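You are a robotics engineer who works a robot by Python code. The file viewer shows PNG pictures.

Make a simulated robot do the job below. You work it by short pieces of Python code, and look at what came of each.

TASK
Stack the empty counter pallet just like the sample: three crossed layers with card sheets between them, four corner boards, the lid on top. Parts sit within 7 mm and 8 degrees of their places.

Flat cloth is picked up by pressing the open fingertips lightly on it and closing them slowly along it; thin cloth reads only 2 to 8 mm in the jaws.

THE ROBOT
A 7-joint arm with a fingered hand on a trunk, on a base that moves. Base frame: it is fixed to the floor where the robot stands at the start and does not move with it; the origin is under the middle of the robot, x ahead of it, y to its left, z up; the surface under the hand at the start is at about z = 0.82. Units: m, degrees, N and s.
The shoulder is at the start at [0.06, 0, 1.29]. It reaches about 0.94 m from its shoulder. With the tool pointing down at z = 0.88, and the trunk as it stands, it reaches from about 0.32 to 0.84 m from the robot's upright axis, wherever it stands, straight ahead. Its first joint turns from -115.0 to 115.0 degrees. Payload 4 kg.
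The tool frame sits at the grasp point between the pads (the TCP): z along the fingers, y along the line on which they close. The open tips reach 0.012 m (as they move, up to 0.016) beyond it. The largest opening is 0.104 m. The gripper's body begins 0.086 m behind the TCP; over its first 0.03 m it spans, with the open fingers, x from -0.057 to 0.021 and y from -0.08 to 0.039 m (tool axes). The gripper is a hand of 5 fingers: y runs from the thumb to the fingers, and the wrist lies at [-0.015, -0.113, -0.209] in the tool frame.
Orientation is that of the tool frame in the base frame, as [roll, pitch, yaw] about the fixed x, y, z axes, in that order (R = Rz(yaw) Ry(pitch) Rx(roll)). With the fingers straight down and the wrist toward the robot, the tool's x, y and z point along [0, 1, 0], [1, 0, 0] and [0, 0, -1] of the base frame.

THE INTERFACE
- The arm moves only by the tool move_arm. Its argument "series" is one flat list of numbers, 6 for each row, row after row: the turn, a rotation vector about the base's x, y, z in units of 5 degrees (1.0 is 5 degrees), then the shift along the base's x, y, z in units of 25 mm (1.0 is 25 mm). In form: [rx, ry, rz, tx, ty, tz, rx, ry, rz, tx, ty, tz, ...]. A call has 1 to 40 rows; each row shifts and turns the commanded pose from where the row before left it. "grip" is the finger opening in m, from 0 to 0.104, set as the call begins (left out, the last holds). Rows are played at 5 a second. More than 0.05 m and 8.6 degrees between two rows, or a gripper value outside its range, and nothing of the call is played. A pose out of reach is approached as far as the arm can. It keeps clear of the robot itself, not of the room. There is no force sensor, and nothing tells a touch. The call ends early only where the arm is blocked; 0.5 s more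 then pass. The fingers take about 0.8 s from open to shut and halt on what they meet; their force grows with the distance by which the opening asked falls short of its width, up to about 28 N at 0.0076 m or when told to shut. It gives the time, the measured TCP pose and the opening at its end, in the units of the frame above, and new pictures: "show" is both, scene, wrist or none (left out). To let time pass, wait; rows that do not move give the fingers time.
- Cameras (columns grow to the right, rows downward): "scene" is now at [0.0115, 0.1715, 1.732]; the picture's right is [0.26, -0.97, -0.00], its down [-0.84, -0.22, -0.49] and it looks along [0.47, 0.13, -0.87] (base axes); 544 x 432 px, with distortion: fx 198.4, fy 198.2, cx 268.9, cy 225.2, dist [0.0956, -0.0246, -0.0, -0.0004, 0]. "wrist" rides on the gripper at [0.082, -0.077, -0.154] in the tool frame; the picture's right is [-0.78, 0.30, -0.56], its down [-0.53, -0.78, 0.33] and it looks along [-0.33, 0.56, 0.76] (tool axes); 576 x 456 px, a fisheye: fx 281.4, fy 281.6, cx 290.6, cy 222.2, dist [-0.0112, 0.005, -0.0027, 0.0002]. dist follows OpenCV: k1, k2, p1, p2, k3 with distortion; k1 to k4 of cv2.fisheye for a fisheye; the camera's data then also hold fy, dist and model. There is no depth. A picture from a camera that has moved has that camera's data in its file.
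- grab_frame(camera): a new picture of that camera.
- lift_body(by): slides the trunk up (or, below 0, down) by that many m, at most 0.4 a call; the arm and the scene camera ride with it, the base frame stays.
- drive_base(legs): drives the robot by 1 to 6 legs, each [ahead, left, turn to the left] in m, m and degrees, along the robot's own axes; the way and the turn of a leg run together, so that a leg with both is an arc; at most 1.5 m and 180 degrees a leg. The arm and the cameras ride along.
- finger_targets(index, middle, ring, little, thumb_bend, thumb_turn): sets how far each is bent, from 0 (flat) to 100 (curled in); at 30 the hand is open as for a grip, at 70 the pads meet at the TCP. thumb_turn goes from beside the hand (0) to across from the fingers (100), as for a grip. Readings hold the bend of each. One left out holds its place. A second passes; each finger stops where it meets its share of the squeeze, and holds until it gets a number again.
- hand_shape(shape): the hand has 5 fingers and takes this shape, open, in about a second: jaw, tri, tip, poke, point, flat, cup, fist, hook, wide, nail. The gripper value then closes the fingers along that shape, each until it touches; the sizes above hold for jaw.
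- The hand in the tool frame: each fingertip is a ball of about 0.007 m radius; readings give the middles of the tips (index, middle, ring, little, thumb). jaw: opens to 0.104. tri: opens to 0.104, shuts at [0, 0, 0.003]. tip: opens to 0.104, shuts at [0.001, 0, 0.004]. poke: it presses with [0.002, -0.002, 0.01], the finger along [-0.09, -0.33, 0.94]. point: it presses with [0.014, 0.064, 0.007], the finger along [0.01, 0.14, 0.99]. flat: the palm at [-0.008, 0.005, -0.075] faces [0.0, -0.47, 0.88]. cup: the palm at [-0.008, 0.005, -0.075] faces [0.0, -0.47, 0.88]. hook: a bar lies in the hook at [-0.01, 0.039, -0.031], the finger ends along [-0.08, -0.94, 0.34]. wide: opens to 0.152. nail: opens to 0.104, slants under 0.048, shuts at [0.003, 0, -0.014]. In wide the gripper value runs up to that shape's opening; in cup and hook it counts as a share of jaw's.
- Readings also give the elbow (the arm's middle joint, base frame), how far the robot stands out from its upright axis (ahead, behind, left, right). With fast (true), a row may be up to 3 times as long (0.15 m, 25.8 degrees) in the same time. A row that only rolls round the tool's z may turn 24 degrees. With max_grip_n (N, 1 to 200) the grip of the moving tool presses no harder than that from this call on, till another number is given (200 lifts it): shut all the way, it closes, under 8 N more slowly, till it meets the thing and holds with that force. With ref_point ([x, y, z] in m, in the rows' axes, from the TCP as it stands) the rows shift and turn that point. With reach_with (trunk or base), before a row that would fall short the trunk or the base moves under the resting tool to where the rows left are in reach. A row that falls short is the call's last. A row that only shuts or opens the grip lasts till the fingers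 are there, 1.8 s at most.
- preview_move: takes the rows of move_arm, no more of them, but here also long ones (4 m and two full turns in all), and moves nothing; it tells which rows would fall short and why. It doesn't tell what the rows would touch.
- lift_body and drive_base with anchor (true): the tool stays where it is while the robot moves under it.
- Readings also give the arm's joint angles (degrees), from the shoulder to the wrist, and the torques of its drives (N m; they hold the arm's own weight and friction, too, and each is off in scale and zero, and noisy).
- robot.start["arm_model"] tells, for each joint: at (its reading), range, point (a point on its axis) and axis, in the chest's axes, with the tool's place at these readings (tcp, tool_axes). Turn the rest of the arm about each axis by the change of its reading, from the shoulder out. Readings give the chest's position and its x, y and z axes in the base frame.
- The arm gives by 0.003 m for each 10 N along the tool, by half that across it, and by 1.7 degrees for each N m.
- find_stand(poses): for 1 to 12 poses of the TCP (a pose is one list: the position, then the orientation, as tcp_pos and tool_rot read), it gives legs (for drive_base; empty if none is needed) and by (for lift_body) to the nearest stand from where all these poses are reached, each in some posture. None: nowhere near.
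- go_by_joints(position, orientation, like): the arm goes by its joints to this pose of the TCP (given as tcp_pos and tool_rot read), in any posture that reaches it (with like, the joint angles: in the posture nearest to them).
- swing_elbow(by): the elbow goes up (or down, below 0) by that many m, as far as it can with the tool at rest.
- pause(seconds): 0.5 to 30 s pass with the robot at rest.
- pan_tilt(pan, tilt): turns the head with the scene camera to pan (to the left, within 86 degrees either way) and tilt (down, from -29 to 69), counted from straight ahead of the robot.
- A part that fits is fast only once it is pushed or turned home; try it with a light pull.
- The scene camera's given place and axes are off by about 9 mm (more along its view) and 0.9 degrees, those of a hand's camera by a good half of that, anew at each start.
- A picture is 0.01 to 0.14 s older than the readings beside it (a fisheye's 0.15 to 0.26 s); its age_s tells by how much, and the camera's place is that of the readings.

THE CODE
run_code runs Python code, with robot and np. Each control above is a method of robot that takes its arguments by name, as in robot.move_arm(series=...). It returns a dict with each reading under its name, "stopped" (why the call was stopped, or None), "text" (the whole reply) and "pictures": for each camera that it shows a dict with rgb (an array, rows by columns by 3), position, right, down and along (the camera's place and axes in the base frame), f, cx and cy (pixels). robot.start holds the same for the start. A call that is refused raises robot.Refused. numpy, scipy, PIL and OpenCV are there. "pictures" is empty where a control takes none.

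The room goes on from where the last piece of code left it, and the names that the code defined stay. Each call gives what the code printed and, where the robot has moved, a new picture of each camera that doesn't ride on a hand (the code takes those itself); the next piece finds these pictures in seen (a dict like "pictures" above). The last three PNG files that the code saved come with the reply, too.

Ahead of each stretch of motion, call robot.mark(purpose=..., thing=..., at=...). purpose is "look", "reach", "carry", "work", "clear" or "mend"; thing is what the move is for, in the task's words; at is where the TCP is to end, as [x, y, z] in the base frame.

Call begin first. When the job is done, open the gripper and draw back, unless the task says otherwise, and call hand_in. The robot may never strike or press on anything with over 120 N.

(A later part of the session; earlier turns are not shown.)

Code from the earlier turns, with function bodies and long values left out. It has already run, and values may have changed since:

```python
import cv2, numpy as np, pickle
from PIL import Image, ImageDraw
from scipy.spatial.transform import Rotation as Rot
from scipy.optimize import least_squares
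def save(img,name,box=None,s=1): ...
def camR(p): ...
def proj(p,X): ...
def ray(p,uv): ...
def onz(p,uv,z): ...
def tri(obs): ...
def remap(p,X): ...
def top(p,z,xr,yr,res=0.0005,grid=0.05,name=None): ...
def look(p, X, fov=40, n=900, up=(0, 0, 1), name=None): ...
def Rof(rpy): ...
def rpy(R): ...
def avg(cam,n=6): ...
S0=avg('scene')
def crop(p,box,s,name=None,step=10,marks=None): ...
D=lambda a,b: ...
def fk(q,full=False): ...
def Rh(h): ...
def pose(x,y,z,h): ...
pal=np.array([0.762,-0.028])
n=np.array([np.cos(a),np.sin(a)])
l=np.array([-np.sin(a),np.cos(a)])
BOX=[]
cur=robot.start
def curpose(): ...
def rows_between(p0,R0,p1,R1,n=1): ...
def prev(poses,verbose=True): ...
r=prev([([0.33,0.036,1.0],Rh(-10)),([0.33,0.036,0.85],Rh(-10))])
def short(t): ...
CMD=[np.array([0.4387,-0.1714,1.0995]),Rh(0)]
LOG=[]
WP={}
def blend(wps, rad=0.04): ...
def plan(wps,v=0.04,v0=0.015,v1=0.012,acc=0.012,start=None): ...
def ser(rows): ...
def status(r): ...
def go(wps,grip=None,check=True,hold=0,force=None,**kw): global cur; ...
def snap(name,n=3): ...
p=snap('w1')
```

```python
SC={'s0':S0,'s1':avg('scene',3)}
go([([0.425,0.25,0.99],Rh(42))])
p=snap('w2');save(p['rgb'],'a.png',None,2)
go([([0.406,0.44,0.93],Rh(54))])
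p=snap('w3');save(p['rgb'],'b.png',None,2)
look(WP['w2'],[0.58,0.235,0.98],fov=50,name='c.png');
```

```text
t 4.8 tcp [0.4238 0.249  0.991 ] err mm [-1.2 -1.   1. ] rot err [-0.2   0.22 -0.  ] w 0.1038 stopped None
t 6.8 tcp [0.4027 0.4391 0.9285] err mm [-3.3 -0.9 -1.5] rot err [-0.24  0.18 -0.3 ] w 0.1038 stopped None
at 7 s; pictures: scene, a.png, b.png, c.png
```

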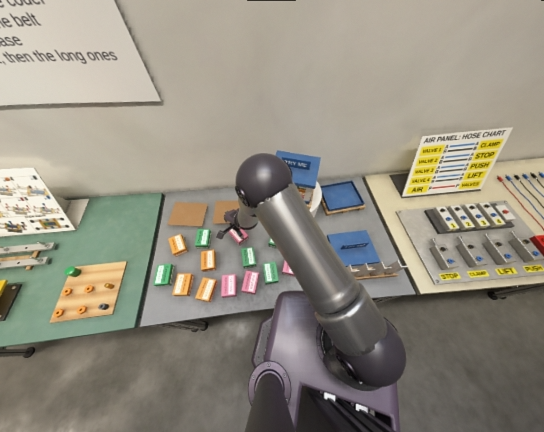

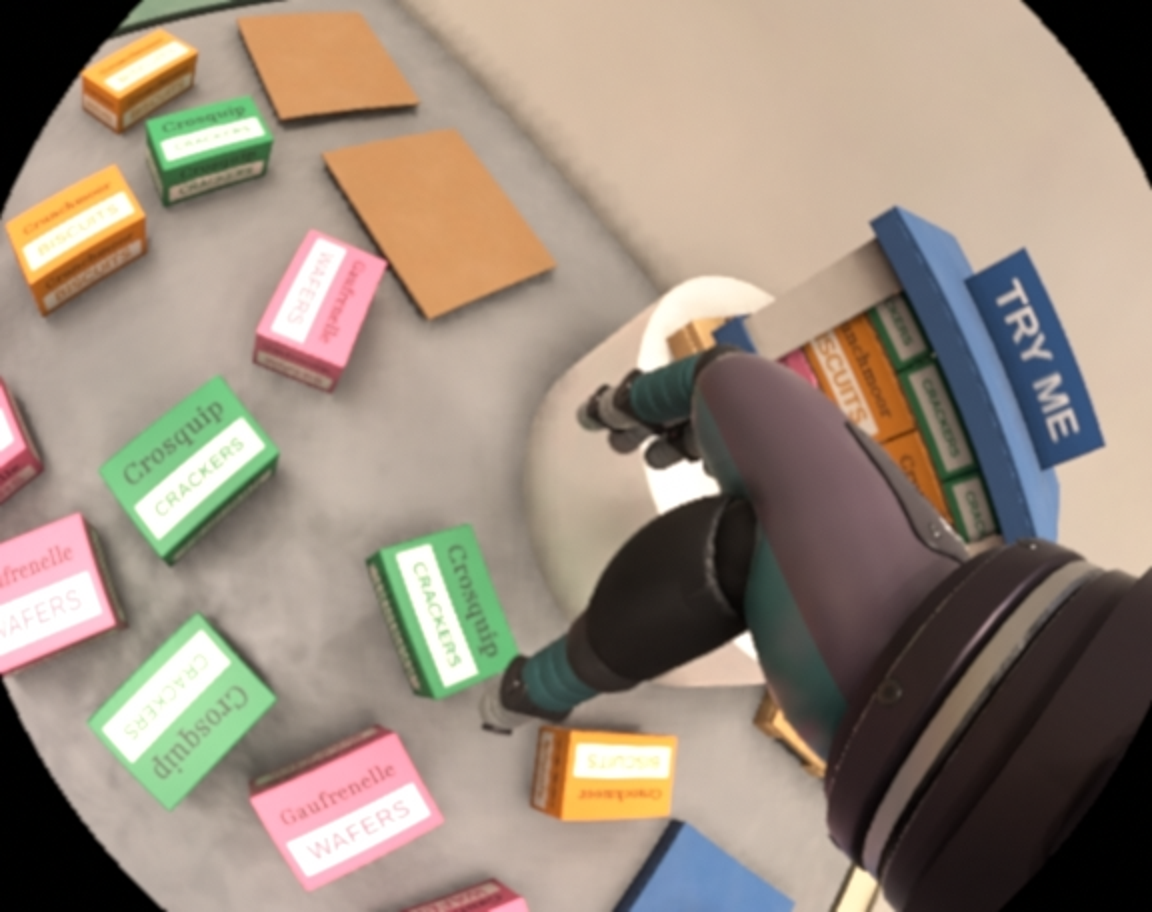

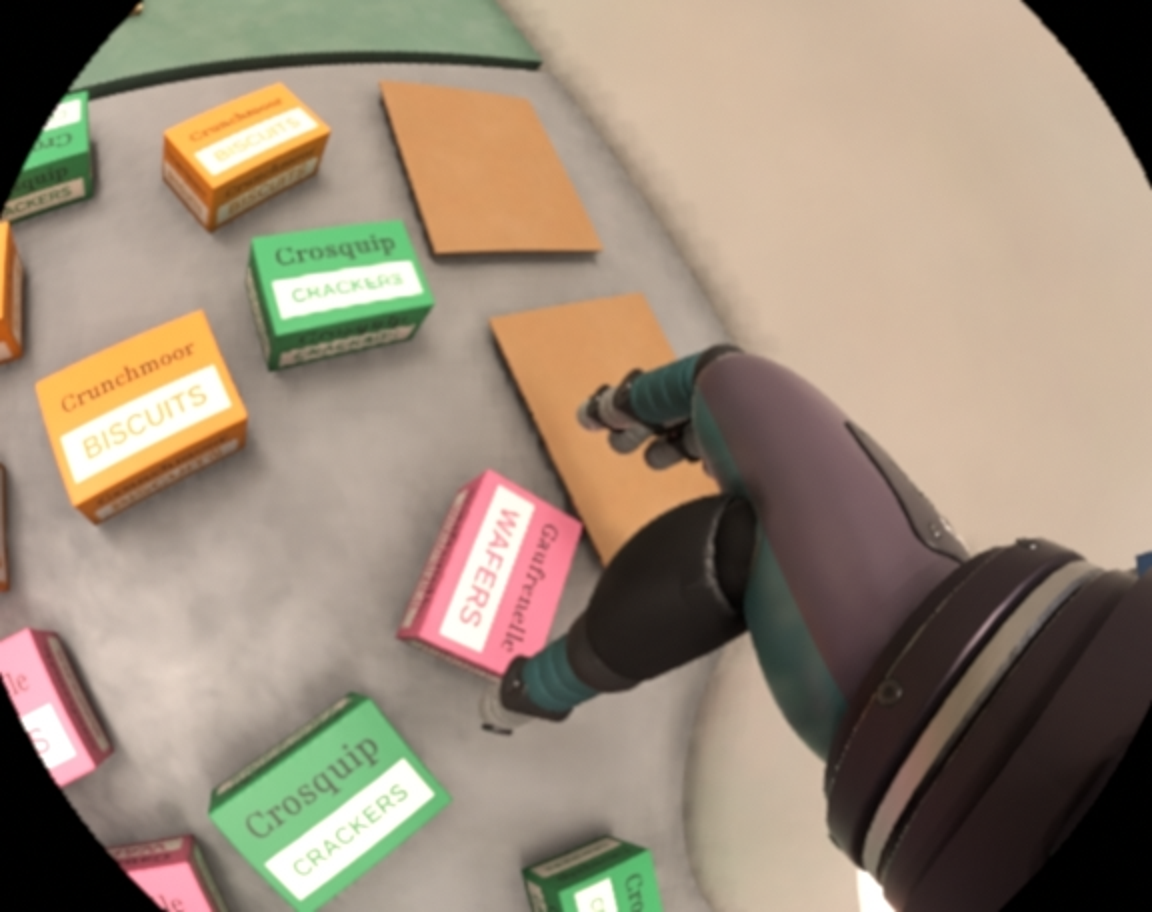

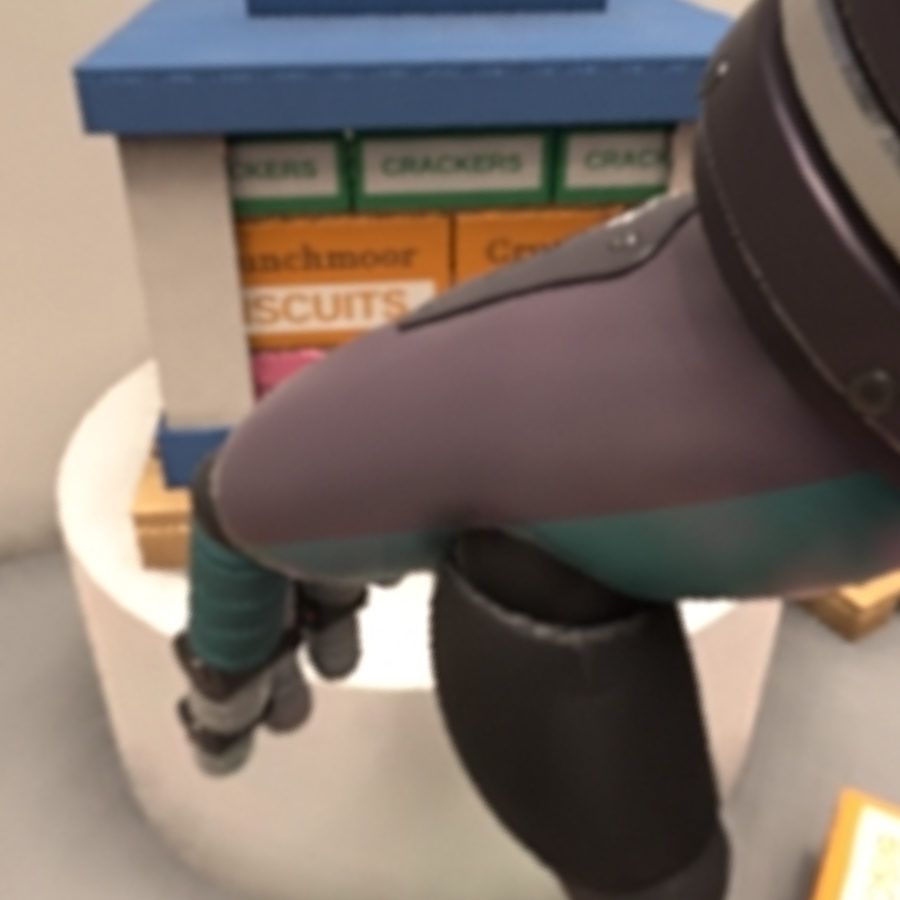

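```python
from scipy.ndimage import map_coordinates, gaussian_filter1d
for k,p in WP.items():
    ct=p['R'].T@(p['position']-p['tcp']);print(k,ct,np.round(camR(p)@p['R'],4).ravel())
def rz(a): a=np.radians(a);return np.array([[np.cos(a),-np.sin(a),0],[np.sin(a),np.cos(a),0],[0,0,1]])
def cuboid(c,R,dims):
    # c: centre of the top face. returns list of (A,B,n1,n2,tag)
    L,W,H=dims;E=[];ex,ey,ez=R.T
    co=[(1,1),(-1,1),(-1,-1),(1,-1)];nn=[ey,-ex,-ey,ex]
    V=[c+ex*a*L/2+ey*b*W/2 for a,b in co]
    for i in range(4):
        j=(i+1)%4
        E.append((V[i],V[j],ez,nn[i],'t'))
    for i in range(4):
        j=(i+1)%4
        E.append((V[i]-ez*H,V[j]-ez*H,-ez,nn[i],'b'))
    for i in range(4):
        E.append((V[i],V[i]-ez*H,nn[i],nn[i-1],'v'))
    return E
def valid_mask(p):
    if 'mask' in p: return p['mask']
    h,w=p['rgb'].shape[:2];m=np.ones((h,w),np.uint8)
    if p['model']!='radial':
        m=(p['rgb'].max(2)>12).astype(np.uint8);m=cv2.morphologyEx(m,cv2.MORPH_CLOSE,np.ones((25,25)));m=cv2.erode(m,np.ones((11,11)))
        if p.get('open',True):
            poly=np.array([(572,410),(600,378),(720,338),(780,350),(860,410),(980,540),(1040,530),(1152,565),(1152,912),(875,912),(820,850),(818,760),(745,640),(620,695),(570,725),(490,740),(474,700),(510,650),(560,630),(610,550),(700,495),(690,470),(640,475),(600,445)])/2
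        else:
            poly=np.array([(690,370),(720,338),(780,350),(860,410),(980,540),(1040,530),(1152,565),(1152,912),(875,912),(820,850),(818,760),(745,640),(700,495)])/2
        cv2.fillPoly(m,[poly.astype(np.int32)],0)
    m[:4]=0;m[-4:]=0;m[:,:4]=0;m[:,-4:]=0
    p['mask']=m;return m
def measure(p,A,B,r=3,step=3,trim=3,thr=6,nowhite=True,score=None):
    a,b=proj(p,np.array([A,B]));Ln=np.linalg.norm(b-a)
    if Ln<2*trim+2 or Ln>900: return np.zeros((0,2))
    t=np.linspace(trim/Ln,1-trim/Ln,max(2,int((Ln-2*trim)/step)))
    X=A+(B-A)*t[:,None];uv=proj(p,X);tg=proj(p,X+(B-A)*1e-3)-uv;tg/=np.linalg.norm(tg,axis=1,keepdims=True);nr=np.c_[-tg[:,1],tg[:,0]]
    m=valid_mask(p);ui=np.round(uv).astype(int);ok=(ui[:,0]>=0)&(ui[:,0]<m.shape[1])&(ui[:,1]>=0)&(ui[:,1]<m.shape[0])
    ok[ok]=m[ui[ok,1],ui[ok,0]]>0
    if not ok.any(): return np.zeros((0,2))
    uv,tg,nr=uv[ok],tg[ok],nr[ok]
    s=np.arange(-r-2,r+2.01,0.25)
    G=uv[:,None,None,:]+s[None,:,None,None]*nr[:,None,None,:]+np.array([-1,0,1])[None,None,:,None]*tg[:,None,None,:]
    if 'f32' not in p: p['f32']=p['rgb'].astype(np.float32)
    G2=G.reshape(len(uv),-1,2).astype(np.float32)
    I=cv2.remap(p['f32'],G2[...,0],G2[...,1],cv2.INTER_CUBIC).reshape(len(uv),len(s),3,3).mean(2)
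    dI=gaussian_filter1d(I,2,axis=1,order=1)*4
    g=np.linalg.norm(dI,axis=2) if score is None else score(I,dI)
    out=[]
    for i in range(len(uv)):
        gi=g[i];pk=[j for j in range(8,len(s)-8) if gi[j]>=gi[j-1] and gi[j]>gi[j+1] and gi[j]>thr]
        if nowhite: pk=[j for j in pk if max(I[i,j-6].min(),I[i,j+6].min())<222]
        if not pk: continue
        j=max(pk,key=lambda j:gi[j]*np.exp(-(s[j]/(r*1.0))**2/2))
        d=0.5*(gi[j-1]-gi[j+1])/(gi[j-1]-2*gi[j]+gi[j+1])
        out.append(uv[i]+nr[i]*(s[j]+d*0.25))
    return np.array(out).reshape(-1,2)
def camray(p,uv): return ray(p,uv)@camR(p).T
def lres(o,Rc,rc,A,B,f):
    nn=np.cross(A-o,B-o);nn/=np.linalg.norm(nn)
    return rc@(Rc@nn)*f
def visible(p,e,sil=False,mg=0.12):
    v=p['position']-(e[0]+e[1])/2;v/=np.linalg.norm(v);a,b=v@e[2],v@e[3]
    if e[4]=='t': return a>0.1 and (b<-0.0 or b>mg) if not sil else a>0.1 and b<0
    if e[4]=='b': return b>mg
    if e[4]=='v': return (a>mg and (b<0 or b>mg)) or (b>mg and a<0)
DIM=np.array([0.0855,0.057,0.034]);ZTOP=0.853
def boxE(x,dim=None,z=None): return cuboid(np.array([x[0],x[1],ZTOP if z is None else z]),rz(x[2]),DIM if dim is None else dim)
def boxmask_init(p,b,z=None,rad=0.02):
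    # correlate the white label + colour in the rectified top view to get a first position
    z=ZTOP if z is None else z
    res=0.001;g=np.arange(-0.07,0.0701,res);U,V=np.meshgrid(g,g);R=rz(b[2])
    X=np.array([b[0],b[1],z])+U[...,None]*R[:,0]+V[...,None]*R[:,1]
    im=remap(p,X).astype(float)
    return im,g
def fit_edges(views,model,x0,scale,rs=(6,4,2.5,2),vis=visible,prior=None,**kw):
    x=np.array(x0,float)
    for r in rs:
        E=model(x);obs=[]
        for p in views:
            for k,e in enumerate(E):
                if vis(p,e):
                    uv=measure(p,e[0],e[1],r=r,**kw)
                    if len(uv)>1: obs.append((p,k,camray(p,uv),uv))
        if not obs: return x,[],9
        def f(y):
            E=model(y)
            rr=[lres(p['position'],camR(p),rc,E[k][0],E[k][1],p['f']) for p,k,rc,uv in obs]
            rr.append((y-x0)/(np.array(scale)*50 if prior is None else prior))
            return np.concatenate(rr)
        s=least_squares(f,x,x_scale=scale,loss='cauchy',f_scale=max(0.4,r/4));x=s.x
    return x,obs,np.median(np.abs(s.fun))
def draw(p,Es,name=None,s=2,obs=None,box=None,vis=None):
    h,w=p['rgb'].shape[:2];x0,y0,x1,y1=box or (0,0,w,h)
    im=Image.fromarray(crop(p,(x0,y0,x1,y1),s,step=0));d=ImageDraw.Draw(im,'RGBA')
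    for e in Es:
        if vis and not vis(p,e): continue
        uv=(proj(p,e[0]+(e[1]-e[0])*np.linspace(0,1,12)[:,None])-[x0,y0])*s
        if np.abs(uv).max()<8000: d.line([tuple(a) for a in uv],fill=(0,255,255,200))
    for o in (obs or []):
        if o[0] is p or o[0]['rgb'] is p['rgb']:
            for u in (o[3]-[x0,y0])*s: d.ellipse([u[0]-1,u[1]-1,u[0]+1,u[1]+1],fill=(255,0,0,255))
    if name: im.save(name)
    return np.array(im)
B0=np.array([[b['x'],b['y'],b['yaw']] for b in BOX],float)
BS=[];allo=[]
for i,b in enumerate(B0):
    x,obs,e=fit_edges([S0],boxE,b,[.001,.001,1],rs=(2,1.5,1),step=1.5,trim=2,nowhite=False);BS.append(x);allo+=obs
BS=np.array(BS);print(BS)
draw(S0,sum([boxE(b) for b in BS],[]),'a.png',7,allo,(145,215,335,310),visible)
draw(WP['w2'],sum([boxE(b) for b in BS],[]),'b.png',2,None,None,visible);
draw(WP['w3'],sum([boxE(b) for b in BS],[]),'c.png',2,None,None,visible);
```

```text
w0 [ 0.0813 -0.0782 -0.1543] [-0.7759  0.2943 -0.5579 -0.5348 -0.776   0.3344 -0.3346  0.5579  0.7595]
w1 [ 0.0821 -0.0775 -0.1539] [-0.7765  0.2965 -0.556  -0.5343 -0.7775  0.3318 -0.3339  0.5545  0.7622]
w2 [ 0.0812 -0.0769 -0.1546] [-0.7756  0.2958 -0.5579 -0.5356 -0.7759  0.3333 -0.3342  0.5572  0.7602]
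w3 [ 0.0808 -0.0775 -0.1547] [-0.7761  0.2951 -0.5575 -0.5347 -0.7764  0.3335 -0.3345  0.5568  0.7603]
[[  0.1126   0.5858  15.0474]
 [  0.1188   0.4821   2.9326]
 [  0.1322   0.6871  20.1414]
 [  0.1564   0.3944  20.1353]
 [  0.194    0.3086   4.7001]
 [  0.2408   0.5269  24.2915]
 [  0.2571   0.2325  24.2653]
 [  0.2773   0.6982  41.4863]
 [  0.3015   0.3514  25.4616]
 [  0.3163   0.1551   1.6862]
 [  0.3309   0.036   -9.7392]
 [  0.3403   0.6012  14.9749]
 [  0.42     0.2317 -92.1782]
 [  0.4054   0.438   54.907 ]
 [  0.4758   0.0853 -33.6487]]
at 7 s; pictures: a.png, b.png, c.png
```

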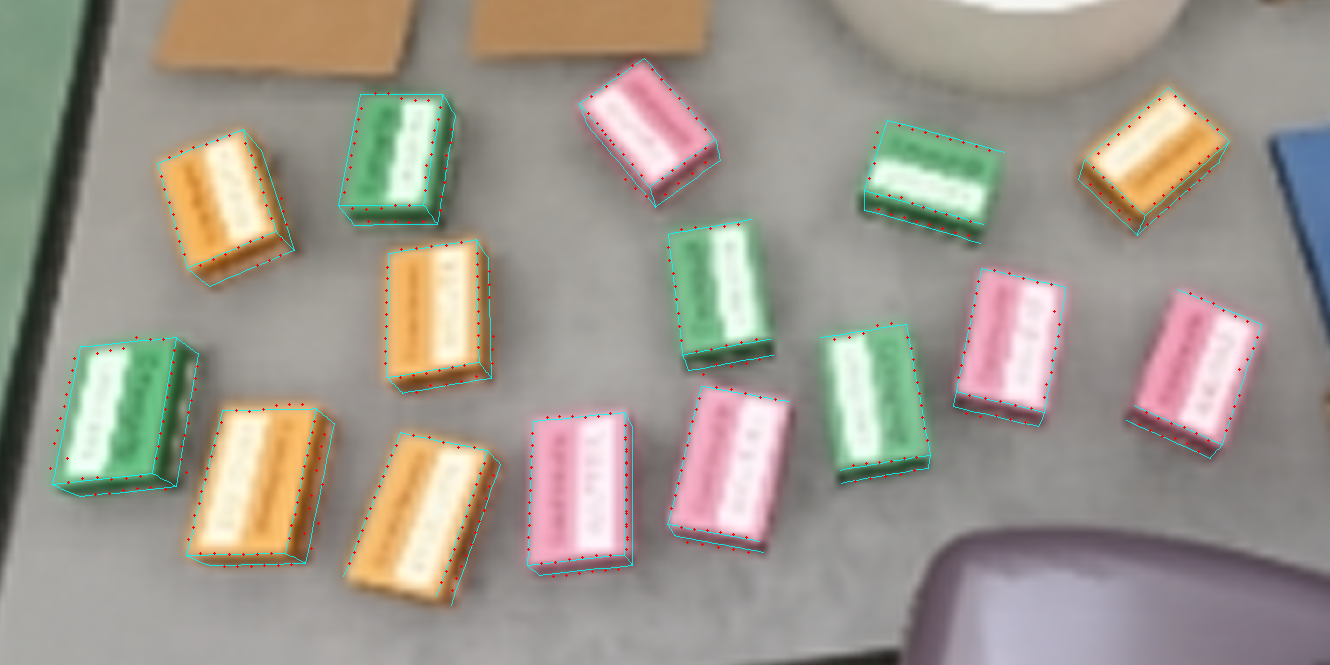

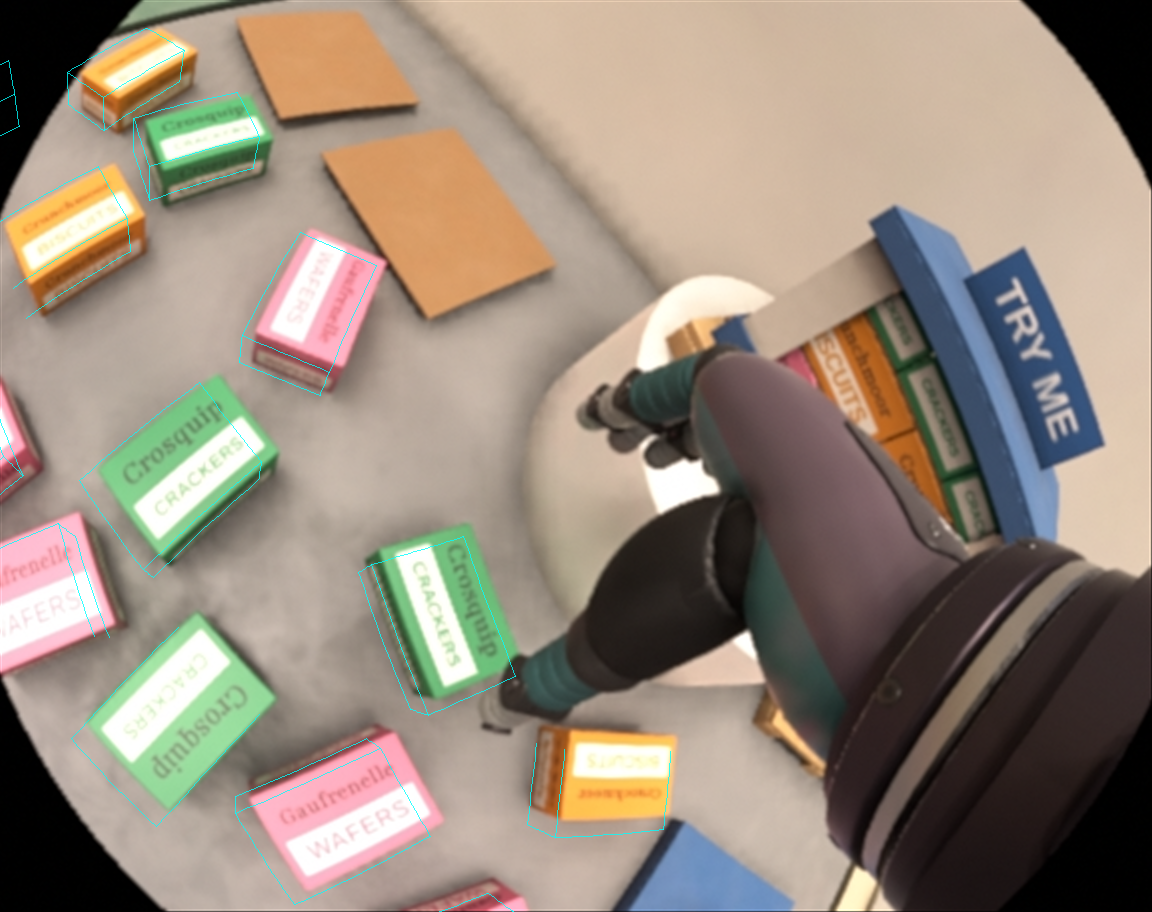

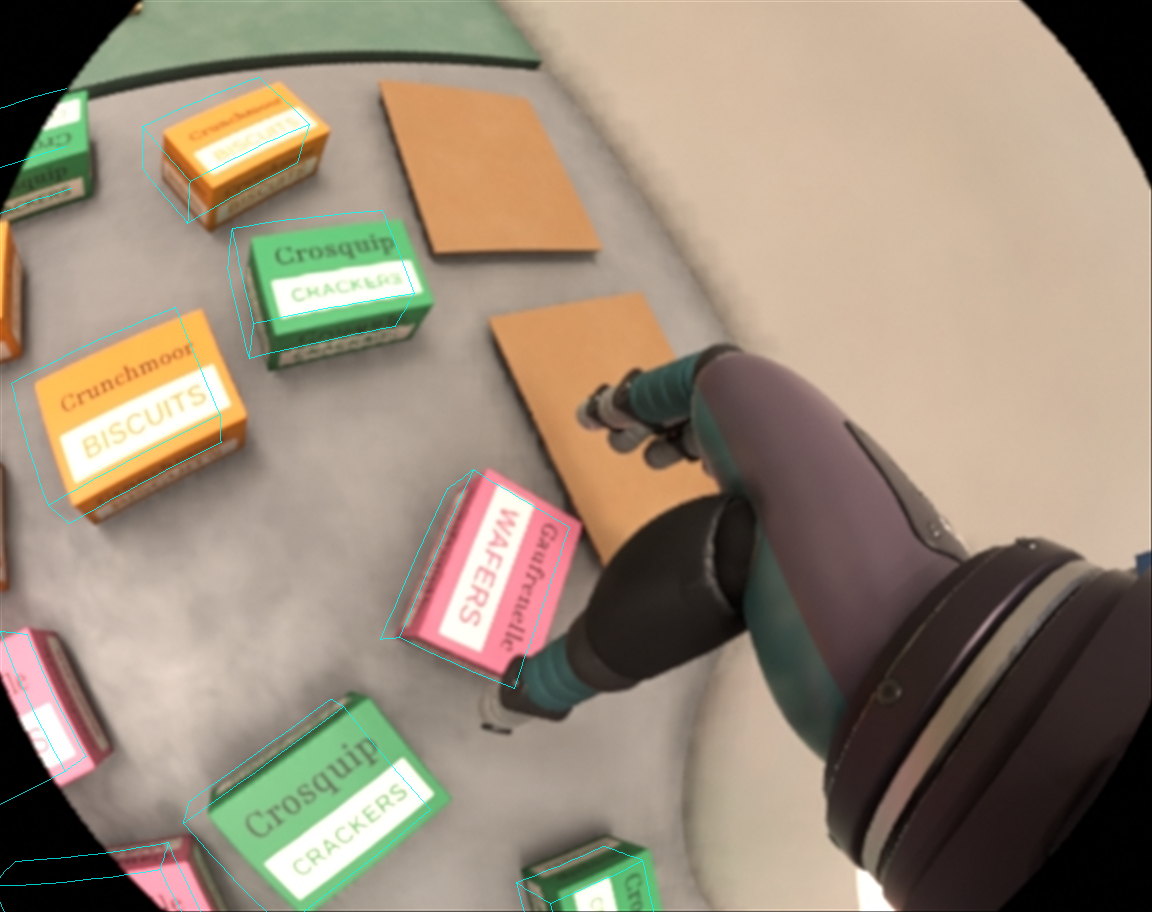

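```python
picks={'w2':{13:[(314,230),(386,265),(332,366),(255,335)],8:[(220,376),(279,450),(165,558),(100,472)],12:[(469,524),(437,697),(381,549)],6:[(199,613),(276,699),(171,809),(88,722)],9:[(398,734),(443,817),(310,890),(250,796)],14:[(677,736),(671,817),(561,820),(564,731)],5:[(117,165),(146,217),(40,286),(6,226)],11:[(250,97),(272,139),(158,168),(146,121)]},
'w3':{13:[(489,469),(583,523),(417,630)],8:[(368,700),(452,799),(211,813)],5:[(202,310),(247,418),(82,503),(35,381)],11:[(401,221),(433,303),(271,337),(251,238)],7:[(281,83),(330,131),(213,190),(163,133)]},
'w1':{13:[(128,142),(187,151),(155,229),(91,222)],12:[(253,323),(302,428),(226,463),(181,352)],9:[(196,494),(243,576),(135,649),(83,566)],10:[(331,661),(372,741),(253,798),(206,716)],14:[(481,498),(483,581),(358,581),(358,490)]},
'w0':{14:[(177.4,312.8),(196,376),(92.4,415),(78,347)],10:[(86.6,490.8),(140.6,552),(66,643.2),(11.2,581)]}}
def corr(p,d):
    # d: shift (camera axes, m) and turn (camera axes, deg)
    q=dict(p);Rc=camR(p);q['position']=p['position']+Rc.T@d[:3]
    Rn=(Rc.T@Rot.from_rotvec(d[3:6],degrees=True).as_matrix()).T
    q['right'],q['down'],q['along']=Rn;return q
def corners(b,dim,z): return np.array([e[0] for e in boxE(b,dim,z)[:4]])
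PO=[]
for v,dd in picks.items():
    for i,l_ in dd.items():
        C=proj(WP[v],corners(BS[i],DIM,ZTOP))
        for uv in l_:
            uv=np.array(uv)/2;PO.append((v,i,np.argmin(np.linalg.norm(C-uv,axis=1)),uv))
SUV=[proj(S0,corners(b,DIM,ZTOP)) for b in BS]
def unpack(x): return x[:6],x[6:12],x[12:15],x[15],x[16:61].reshape(15,3)
def f(x):
    dw,ds,dim,z,B=unpack(x);r=[]
    Q={v:corr(WP[v],dw) for v in picks};Cn=[corners(b,dim,z) for b in B]
    for v,i,k,uv in PO: r.append((proj(Q[v],Cn[i][k])-uv)/0.8)
    s=corr(S0,ds)
    for i in range(15):
        d=proj(s,Cn[i])-SUV[i];r.append(d.mean(0)/0.25);r.append((d-d.mean(0)).ravel()/1.5)
    r+= [dw/np.r_[[.004]*3,[.5]*3],ds/np.r_[[.008]*3,[.8]*3],[(dim[2]-0.034)/.001]]
    return np.concatenate(r)
x0=np.r_[np.zeros(12),DIM,ZTOP,BS.ravel()]
sc=np.r_[[.001]*3,[.1]*3,[.001]*3,[.1]*3,[.001]*4,[.001,.001,1]*15]
s=least_squares(f,x0,x_scale=sc,loss='soft_l1');DW,DS,DIM,ZTOP,BB=unpack(s.x.copy())
sd=np.sqrt(np.diag(np.linalg.inv(s.jac.T@s.jac)))
print(DW,DS,DIM,ZTOP,'\n',sd[:16],np.std(s.fun[:2*len(PO)])*0.8)
print(BB)
for v,nm in (('w1','a'),('w2','b'),('w3','c')): draw(corr(WP[v],DW),sum([boxE(b) for b in BB],[]),nm+'.png',2,None,None,visible)
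```

```text
[ 0.0053  0.0009  0.0014 -0.4482 -0.095   0.2698] [-0.0027 -0.0061  0.0149  0.1859  0.473   0.466 ] [0.0863 0.0569 0.034 ] 0.8501715908679977 
 [0.0042 0.0028 0.0039 0.2196 0.2225 0.2042 0.006  0.0081 0.0054 0.4895 0.3539 0.2458 0.0005 0.0004 0.001  0.005 ] 1.1063320758951545
[[  0.1312   0.5849  14.6126]
 [  0.1363   0.4822   2.4403]
 [  0.1518   0.685   19.7342]
 [  0.1726   0.3948  19.6007]
 [  0.2091   0.3093   4.1186]
 [  0.258    0.526   23.4575]
 [  0.2713   0.2337  22.8705]
 [  0.297    0.6951  40.878 ]
 [  0.3171   0.3509  25.2321]
 [  0.3298   0.1546   1.0681]
 [  0.3413   0.0362 -11.4206]
 [  0.3559   0.5958  13.6055]
 [  0.431    0.2325 -93.1744]
 [  0.4194   0.4359  54.1028]
 [  0.4878   0.0853 -34.6435]]
at 7 s; pictures: a.png, b.png, c.png
```

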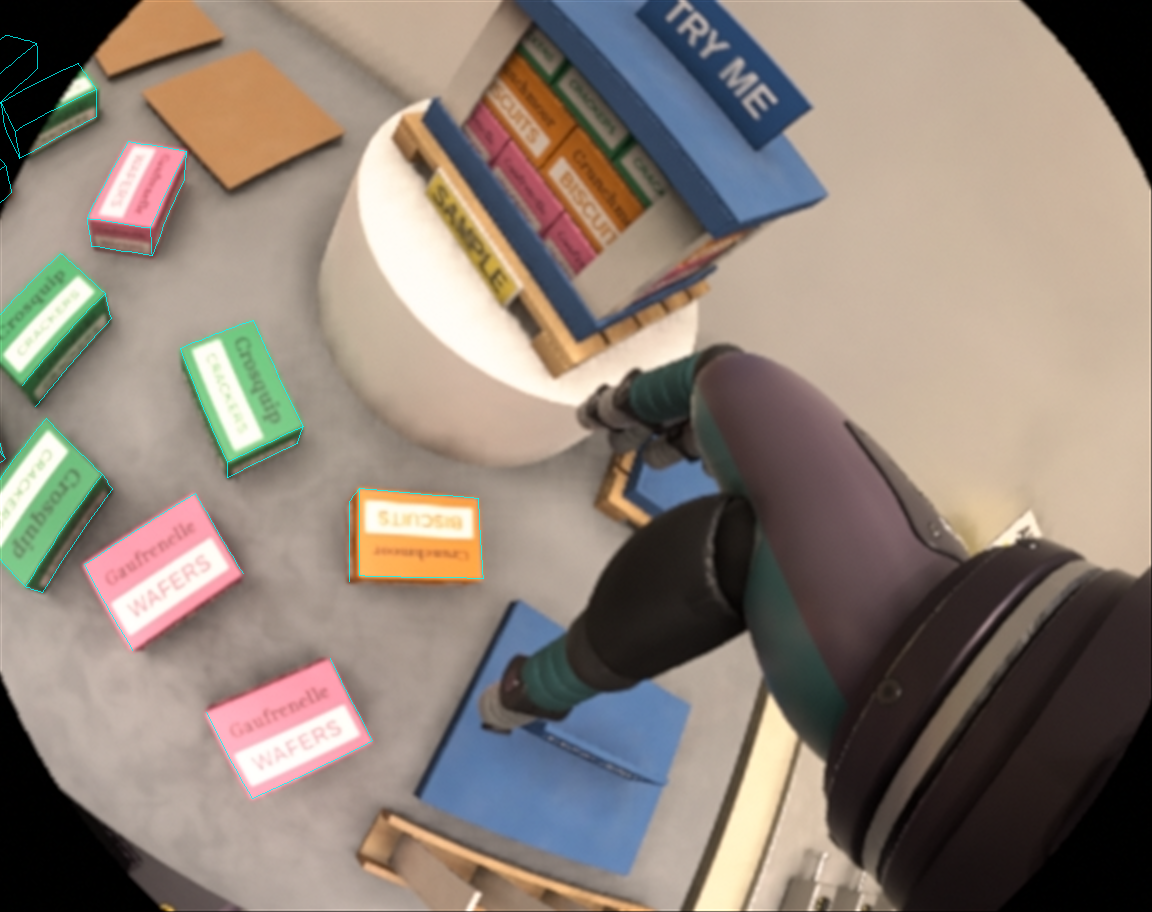

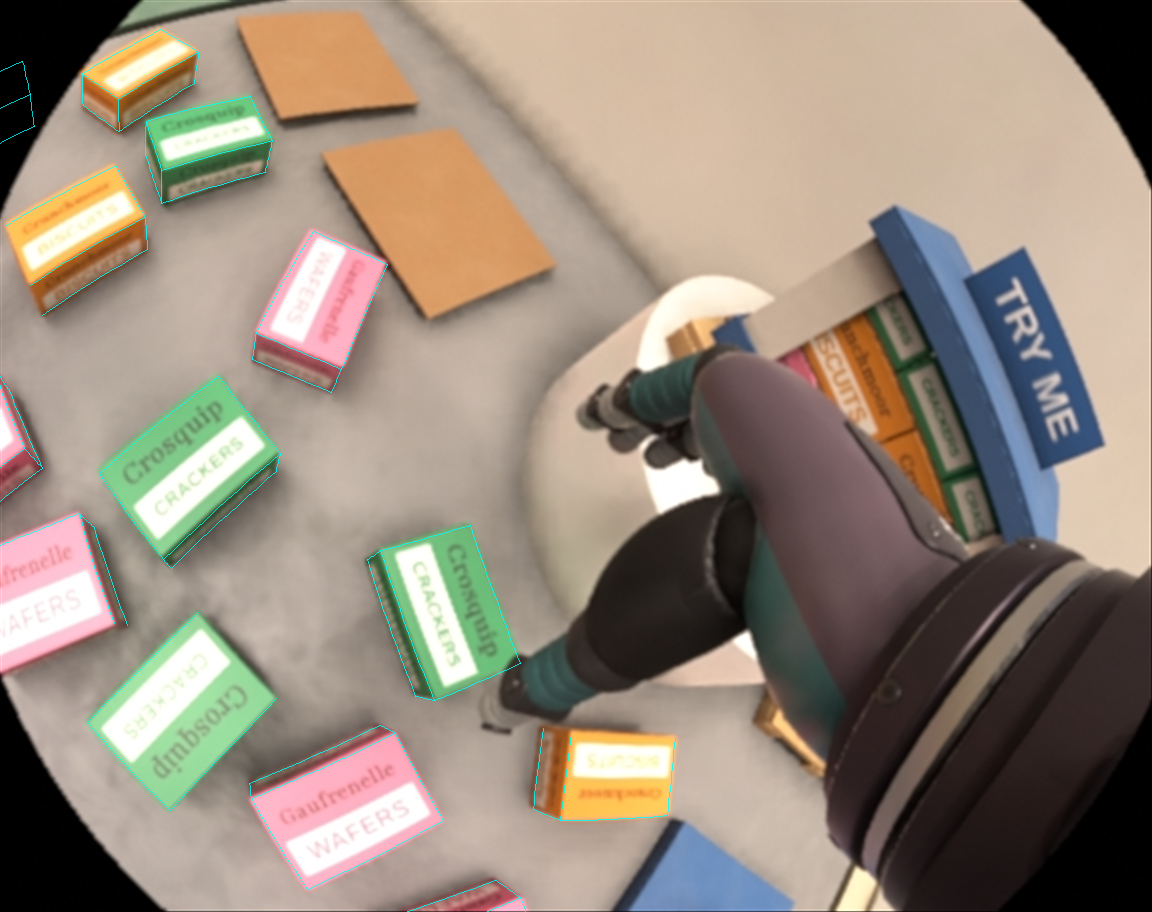

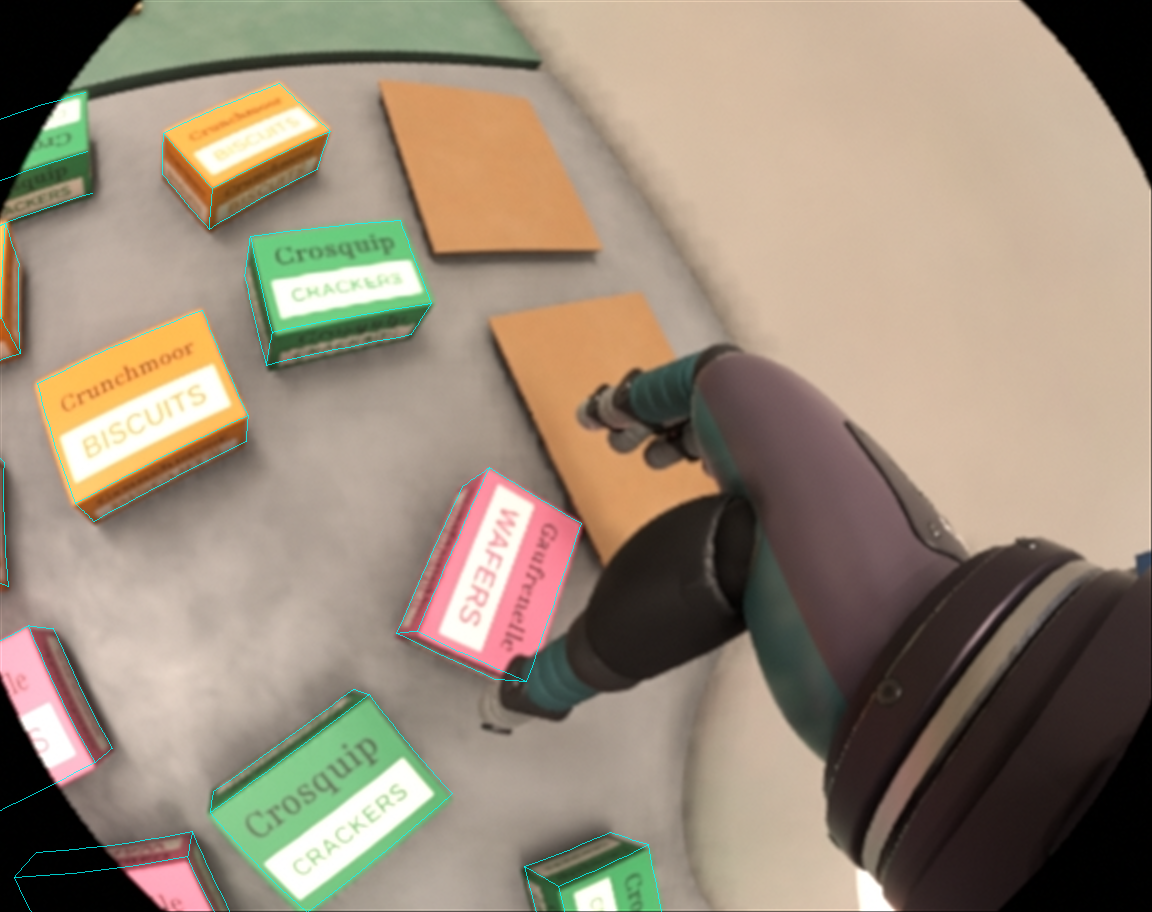

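```python
# nominal mount (mean of the readings)
CT=np.mean([p['R'].T@(p['position']-p['tcp']) for p in WP.values()],0)
CR=Rot.from_matrix([(camR(p)@p['R']).T for p in WP.values()]).mean().as_matrix()  # columns: cam axes in tool
print(CT)
def toolcam(p,dw=None):
    q=dict(p);q['position']=CT.copy();q['right'],q['down'],q['along']=CR.T
    return corr(q,DW if dw is None else dw)
def circles(p,pts,r=0.007):
    Es=[]
    for c in pts:
        a=c-p['position'];a/=np.linalg.norm(a);u=np.cross(a,[0,0,1]);u/=np.linalg.norm(u);v=np.cross(a,u)
        t=np.linspace(0,2*np.pi,21);P=c+r*(np.cos(t)[:,None]*u+np.sin(t)[:,None]*v)
        Es+=[(P[i],P[i+1]) for i in range(20)]
    return Es
for dw,nm in ((np.zeros(6),'a.png'),(DW,'b.png')):
    q=toolcam(WP['w3'],dw);Es=circles(q,q['tips'])
    A=draw(q,Es,None,9,None,(275,170,365,250));B_=draw(q,Es,None,9,None,(220,305,310,385))
    Image.fromarray(np.hstack([A,B_])).save(nm)
for c,R,r in LOG:
    t,Rt=fk(r['joint angles']);Ch=np.array(r['chest axes']).T
    t=np.array(r['chest position'])+Ch@t
    print('fk-cmd',np.round((t-c)*1000,1),np.round(Rot.from_matrix(Ch@Rt@R.T).as_rotvec(degrees=True),2),'read-cmd',np.round((r['tcp_pos']-c)*1000,1))
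for k,p in WP.items():
    Rt=camR(p).T@CR.T;t=p['position']-Rt@CT
    print(k,'cam-cmd',np.round((t-p['cmd'][0])*1000,1),np.round(Rot.from_matrix(Rt@p['cmd'][1].T).as_rotvec(degrees=True),2),'read',np.round(Rot.from_matrix(p['R']@p['cmd'][1].T).as_rotvec(degrees=True),2))
```

```text
[ 0.0813 -0.0775 -0.1544]
fk-cmd [-0.1 -2.6 -0.1] [-0.17 -0.27 -0.12] read-cmd [ 1.8 -0.3 -1.9]
fk-cmd [-2.4 -2.2  1.6] [-0.18  0.12 -0.  ] read-cmd [-1.2 -1.   1. ]
fk-cmd [-3.6 -0.1 -0.2] [-0.19  0.05 -0.29] read-cmd [-3.3 -0.9 -1.5]
w0 cam-cmd [ 0.4 -0.1 -1. ] [-0.01  0.1   0.09] read [-0.   0.2  0.1]
w1 cam-cmd [ 1.1  0.2 -2.7] [-0.11 -0.12 -0.12] read [-0.08 -0.27 -0.1 ]
w2 cam-cmd [-0.5 -0.6  1.3] [-0.21  0.19  0.04] read [-0.2   0.22 -0.  ]
w3 cam-cmd [-2.8 -1.2 -1.1] [-0.23  0.16 -0.31] read [-0.24  0.18 -0.3 ]
at 7 s; pictures: a.png, b.png
```

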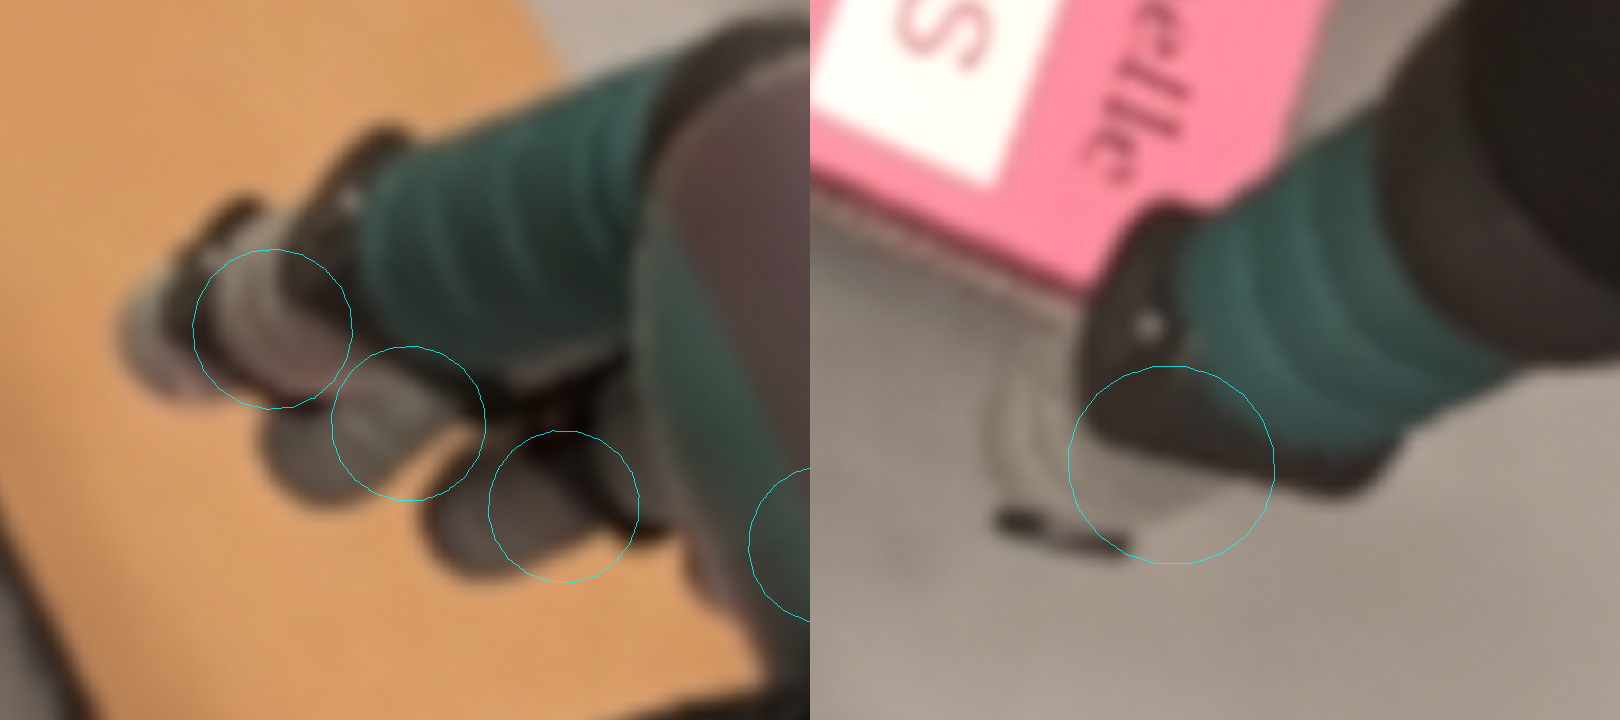

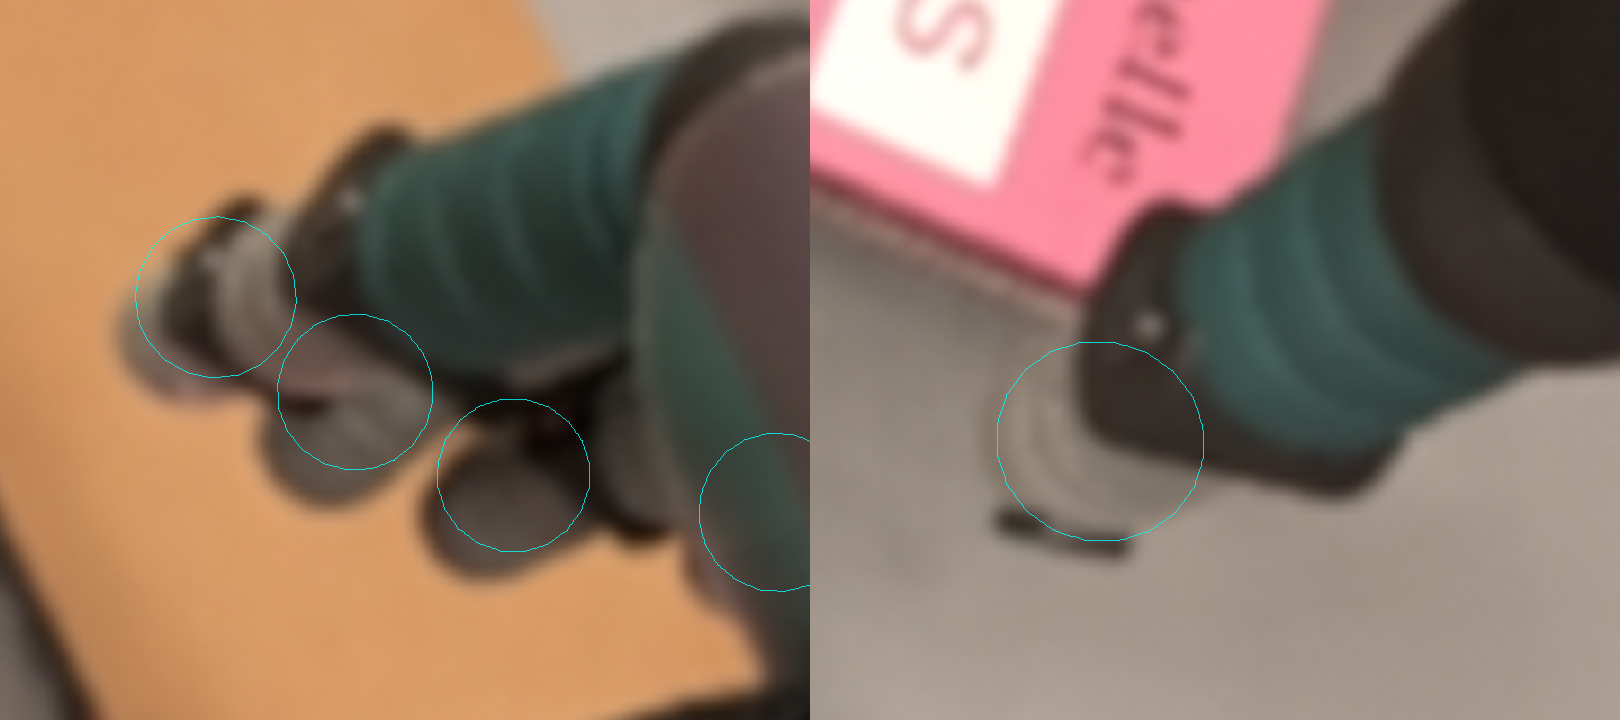

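```python
TIPUV=np.array([(296.1,207.2),(311.9,218.9),(329.2,226.9),(249.4,353.9)]);TIP3=WP['w3']['tips'][[0,1,2,4]]
def toolpose(p):
    # mean of the two noisy readings of the tool pose
    Rt=camR(p).T@CR.T;R=Rot.from_matrix([Rt,p['R']]).mean().as_matrix()
    t=(p['position']-R@CT+p['tcp'])/2
    return t,R
def view(p,dw=None,dv=None):
    if 'tp' not in p: p['tp']=toolpose(p);valid_mask(p);p['f32']=p['rgb'].astype(np.float32)
    t,R=p['tp'];dv=p.get('dv',np.zeros(6)) if dv is None else dv
    t=t+dv[:3];R=Rot.from_rotvec(dv[3:],degrees=True).as_matrix()@R
    q=dict(p);q['position']=t+R@CT;q['right'],q['down'],q['along']=(R@CR).T;q['tt']=t;q['tR']=R
    return corr(q,DW if dw is None else dw)
def occluded(p,X,i,B):
    # is X hidden by another box
    o=p['position']
    for j,b in enumerate(B):
        if j==i: continue
        Y=o+(X-o)*((ZTOP-o[2])/(X[:,2]-o[2]))[:,None];d=(Y-[b[0],b[1],0])@rz(b[2])
        if ((abs(d[:,0])<DIM[0]/2+.002)&(abs(d[:,1])<DIM[1]/2+.002)).any(): return True
    return False
VN=['w0','w1','w2','w3'];DV=np.zeros((4,6))
from scipy.sparse import lil_matrix
for it,r in enumerate((3,2,1.5)):
    OB=[]
    for vi,v in enumerate(VN+['s0']):
        p=view(WP[v],DW,DV[vi]) if v!='s0' else corr(S0,DS)
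        for i,b in enumerate(BB):
            for k,e in enumerate(boxE(b)):
                if visible(p,e,mg=0.2) and not (e[4]!='t' and occluded(p,np.linspace(e[0],e[1],5),i,BB)):
                    uv=measure(p,e[0],e[1],r=r) if v!='s0' else measure(p,e[0],e[1],r=1,step=2,trim=2,nowhite=False)
                    if len(uv)>1: OB.append((vi,i,k,camray(p,uv),uv))
    vi_=np.concatenate([[o[0]]*len(o[3]) for o in OB]);bi_=np.concatenate([[o[1]]*len(o[3]) for o in OB]);ki_=np.concatenate([[o[2]]*len(o[3]) for o in OB]);rc_=np.concatenate([o[3] for o in OB])
    wt=np.concatenate([[1/np.sqrt(max(1,len(o[3])/3))*(0.6 if o[0]==4 else 1)]*len(o[3]) for o in OB])
    EU=np.array([[e[0],e[1]] for e in cuboid(np.zeros(3),np.eye(3),(1,1,1))])
    def raw(x):
        dw,ds,dim,z,B=unpack(x);dv=x[61:].reshape(4,6)
        Q=[view(WP[v],dw,dv[i]) for i,v in enumerate(VN)]+[corr(S0,ds)]
        O=np.array([q['position'] for q in Q])[vi_];Rc=np.array([camR(q) for q in Q])[vi_];F=np.array([q['f'] for q in Q])[vi_]
        Rb=np.array([rz(b[2]) for b in B])[bi_];C=np.c_[B[:,:2],np.full(15,z)][bi_]
        A=C+np.einsum('nij,nj->ni',Rb,EU[ki_,0]*dim);Bp=C+np.einsum('nij,nj->ni',Rb,EU[ki_,1]*dim)
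        nn=np.cross(A-O,Bp-O);nn/=np.linalg.norm(nn,axis=1,keepdims=True)
        return np.einsum('ni,nij,nj->n',rc_,Rc,nn)*F
    def f(x):
        e=raw(x);e=np.sign(e)*np.sqrt(0.25*np.log1p(e*e/0.25))
        return np.r_[e*wt/0.3,x[:6]/np.r_[[.004]*3,[.5]*3],x[6:12]/np.r_[[.008]*3,[.8]*3],(x[61:].reshape(4,6)/np.r_[[.0005]*3,[.06]*3]).ravel(),(proj(toolcam(WP['w3'],x[:6]),TIP3)-TIPUV).ravel()/2.0]
    x0=np.r_[DW,DS,DIM,ZTOP,BB.ravel(),DV.ravel()]
    s=least_squares(f,x0,x_scale=np.r_[sc,([.001]*3+[.1]*3)*4]);DW,DS,DIM,ZTOP,BB=unpack(s.x.copy());DV=s.x[61:].reshape(4,6).copy()
    e=raw(s.x);print(len(e),[np.round(np.median(abs(e[vi_==k])),2) for k in range(5)])
sd=np.sqrt(np.diag(np.linalg.inv(s.jac.T@s.jac)))
print(DW,DS,DIM,ZTOP,'\n',sd[:16]);print(DV);print(proj(toolcam(WP['w3']),TIP3)-TIPUV);print(BB)
```

```text
2094 [np.float64(0.29), np.float64(0.14), np.float64(0.24), np.float64(0.18), np.float64(0.16)]
2140 [np.float64(0.29), np.float64(0.14), np.float64(0.22), np.float64(0.18), np.float64(0.16)]
2119 [np.float64(0.28), np.float64(0.15), np.float64(0.22), np.float64(0.18), np.float64(0.16)]
[ 0.0072 -0.0013 -0.0048 -0.2164 -0.1823  0.0401] [-0.0034 -0.0041  0.007   0.4238  0.4111  0.294 ] [0.0865 0.0578 0.0337] 0.8588645019885734 
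 [0.0008 0.0008 0.0021 0.0837 0.068  0.0807 0.0043 0.0052 0.0022 0.3147 0.2541 0.1312 0.0002 0.0002 0.0002 0.0023]
[[ 0.0001  0.0003 -0.0002  0.0109 -0.0064  0.0221]
 [-0.0001  0.0001  0.0003  0.042   0.0126  0.0752]
 [-0.     -0.0012  0.0001  0.0099 -0.0101 -0.1567]
 [-0.      0.0008 -0.0002 -0.058  -0.0181  0.0578]]
[[ 0.7567  0.2501]
 [ 0.0908 -1.2322]
 [-0.0471 -0.2177]
 [ 1.0535 -0.2687]]
[[  0.13     0.5837  16.0933]
 [  0.1322   0.4814   2.8554]
 [  0.1489   0.6849  19.2544]
 [  0.171    0.3944  19.8698]
 [  0.2071   0.3088   4.6004]
 [  0.2542   0.5259  23.8272]
 [  0.2689   0.2344  23.4344]
 [  0.2924   0.6947  41.3081]
 [  0.3143   0.352   24.7989]
 [  0.3272   0.1558   1.6755]
 [  0.3397   0.038  -10.9617]
 [  0.3526   0.5951  15.2164]
 [  0.4285   0.2339 -92.1932]
 [  0.4158   0.437   55.6626]
 [  0.4854   0.0879 -34.6505]]
at 7 s; pictures: none, as the robot has not moved
```

```python
for i,v in enumerate(VN): WP[v]['dv']=DV[i]
V={v:view(WP[v]) for v in VN};V['s0']=corr(S0,DS)
ZT=ZTOP-DIM[2]
def t3(**k):
    X,e=tri([(V[v],np.array(uv)/(2 if v[0]=='w' else 1)) for v,uv in k.items()]);return X,e
for nm,k in dict(
 s1FL=dict(w1=(143,95),w2=(322,155),w3=(489,317)),s1BL=dict(w1=(252,49),w2=(454,128),w3=(641,292)),s1BR=dict(w1=(344,132),w2=(554,263)),s1FR=dict(w1=(229,187),w2=(427,317)),
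 s2FL=dict(w2=(236,17),w3=(379,80)),s2BL=dict(w2=(359,11),w3=(527,98)),s2BR=dict(w1=(223,36),w2=(418,102),w3=(601,249)),s2FR=dict(w1=(106,74),w2=(279,119),w3=(433,252))).items():
    print(nm,*t3(**k))
def plane(p,O,U,Vv,ur,vr,res=0.0002,name=None,grid=0.01):
    us=np.arange(ur[0],ur[1],res);vs=np.arange(vr[1],vr[0],-res);A,B=np.meshgrid(us,vs)
    im=Image.fromarray(remap(p,np.array(O)+A[...,None]*np.array(U)+B[...,None]*np.array(Vv)));d=ImageDraw.Draw(im,'RGBA')
    if grid:
        for u in np.arange(np.ceil(ur[0]/grid)*grid,ur[1],grid):
            x=(u-ur[0])/res;d.line([(x,0),(x,im.height)],fill=(255,0,0,45));d.text((x+2,2),'%d'%round(u*1000),fill=(255,0,0,255))
        for v in np.arange(np.ceil(vr[0]/grid)*grid,vr[1],grid):
            y=(vr[1]-v)/res;d.line([(0,y),(im.width,y)],fill=(255,0,0,45));d.text((2,y),'%d'%round(v*1000),fill=(255,0,0,255))
    if name: im.save(name)
    return np.array(im)
crop(V['w1'],(185,0,425,200),6,'a.png');crop(V['w2'],(320,90,570,290),6,'b.png');crop(V['w0'],(20,0,180,100),8,'c.png');
```

```text
s1FL [0.4521 0.5942 0.8246] [array([ 0.1, -0.3]), array([ 0.4, -0.1]), array([-0.8,  0.4])]
s1BL [0.5832 0.6263 0.8339] [array([ 0.2, -0.1]), array([-0.1, -0.3]), array([-0.2,  0.4])]
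s1BR [0.6367 0.468  0.8257] [array([-0.,  0.]), array([ 0., -0.])]
s1FR [0.4969 0.4253 0.83  ] [array([-0.3,  0.4]), array([ 0.5, -0.4])]
s2FL [0.3834 0.7997 0.8354] [array([ 0., -0.]), array([-0.,  0.])]
s2BL [0.5268 0.8394 0.8285] [array([ 0.1, -0.1]), array([-0.1,  0.1])]
s2BR [0.5568 0.6636 0.8325] [array([-0.3,  0.4]), array([ 0.5, -0.1]), array([ 0.1, -0.2])]
s2FR [0.4162 0.6317 0.8353] [array([-0.1,  0.7]), array([-0.1, -0.9]), array([0.4, 0.2])]
at 7 s; pictures: a.png, b.png, c.png
```

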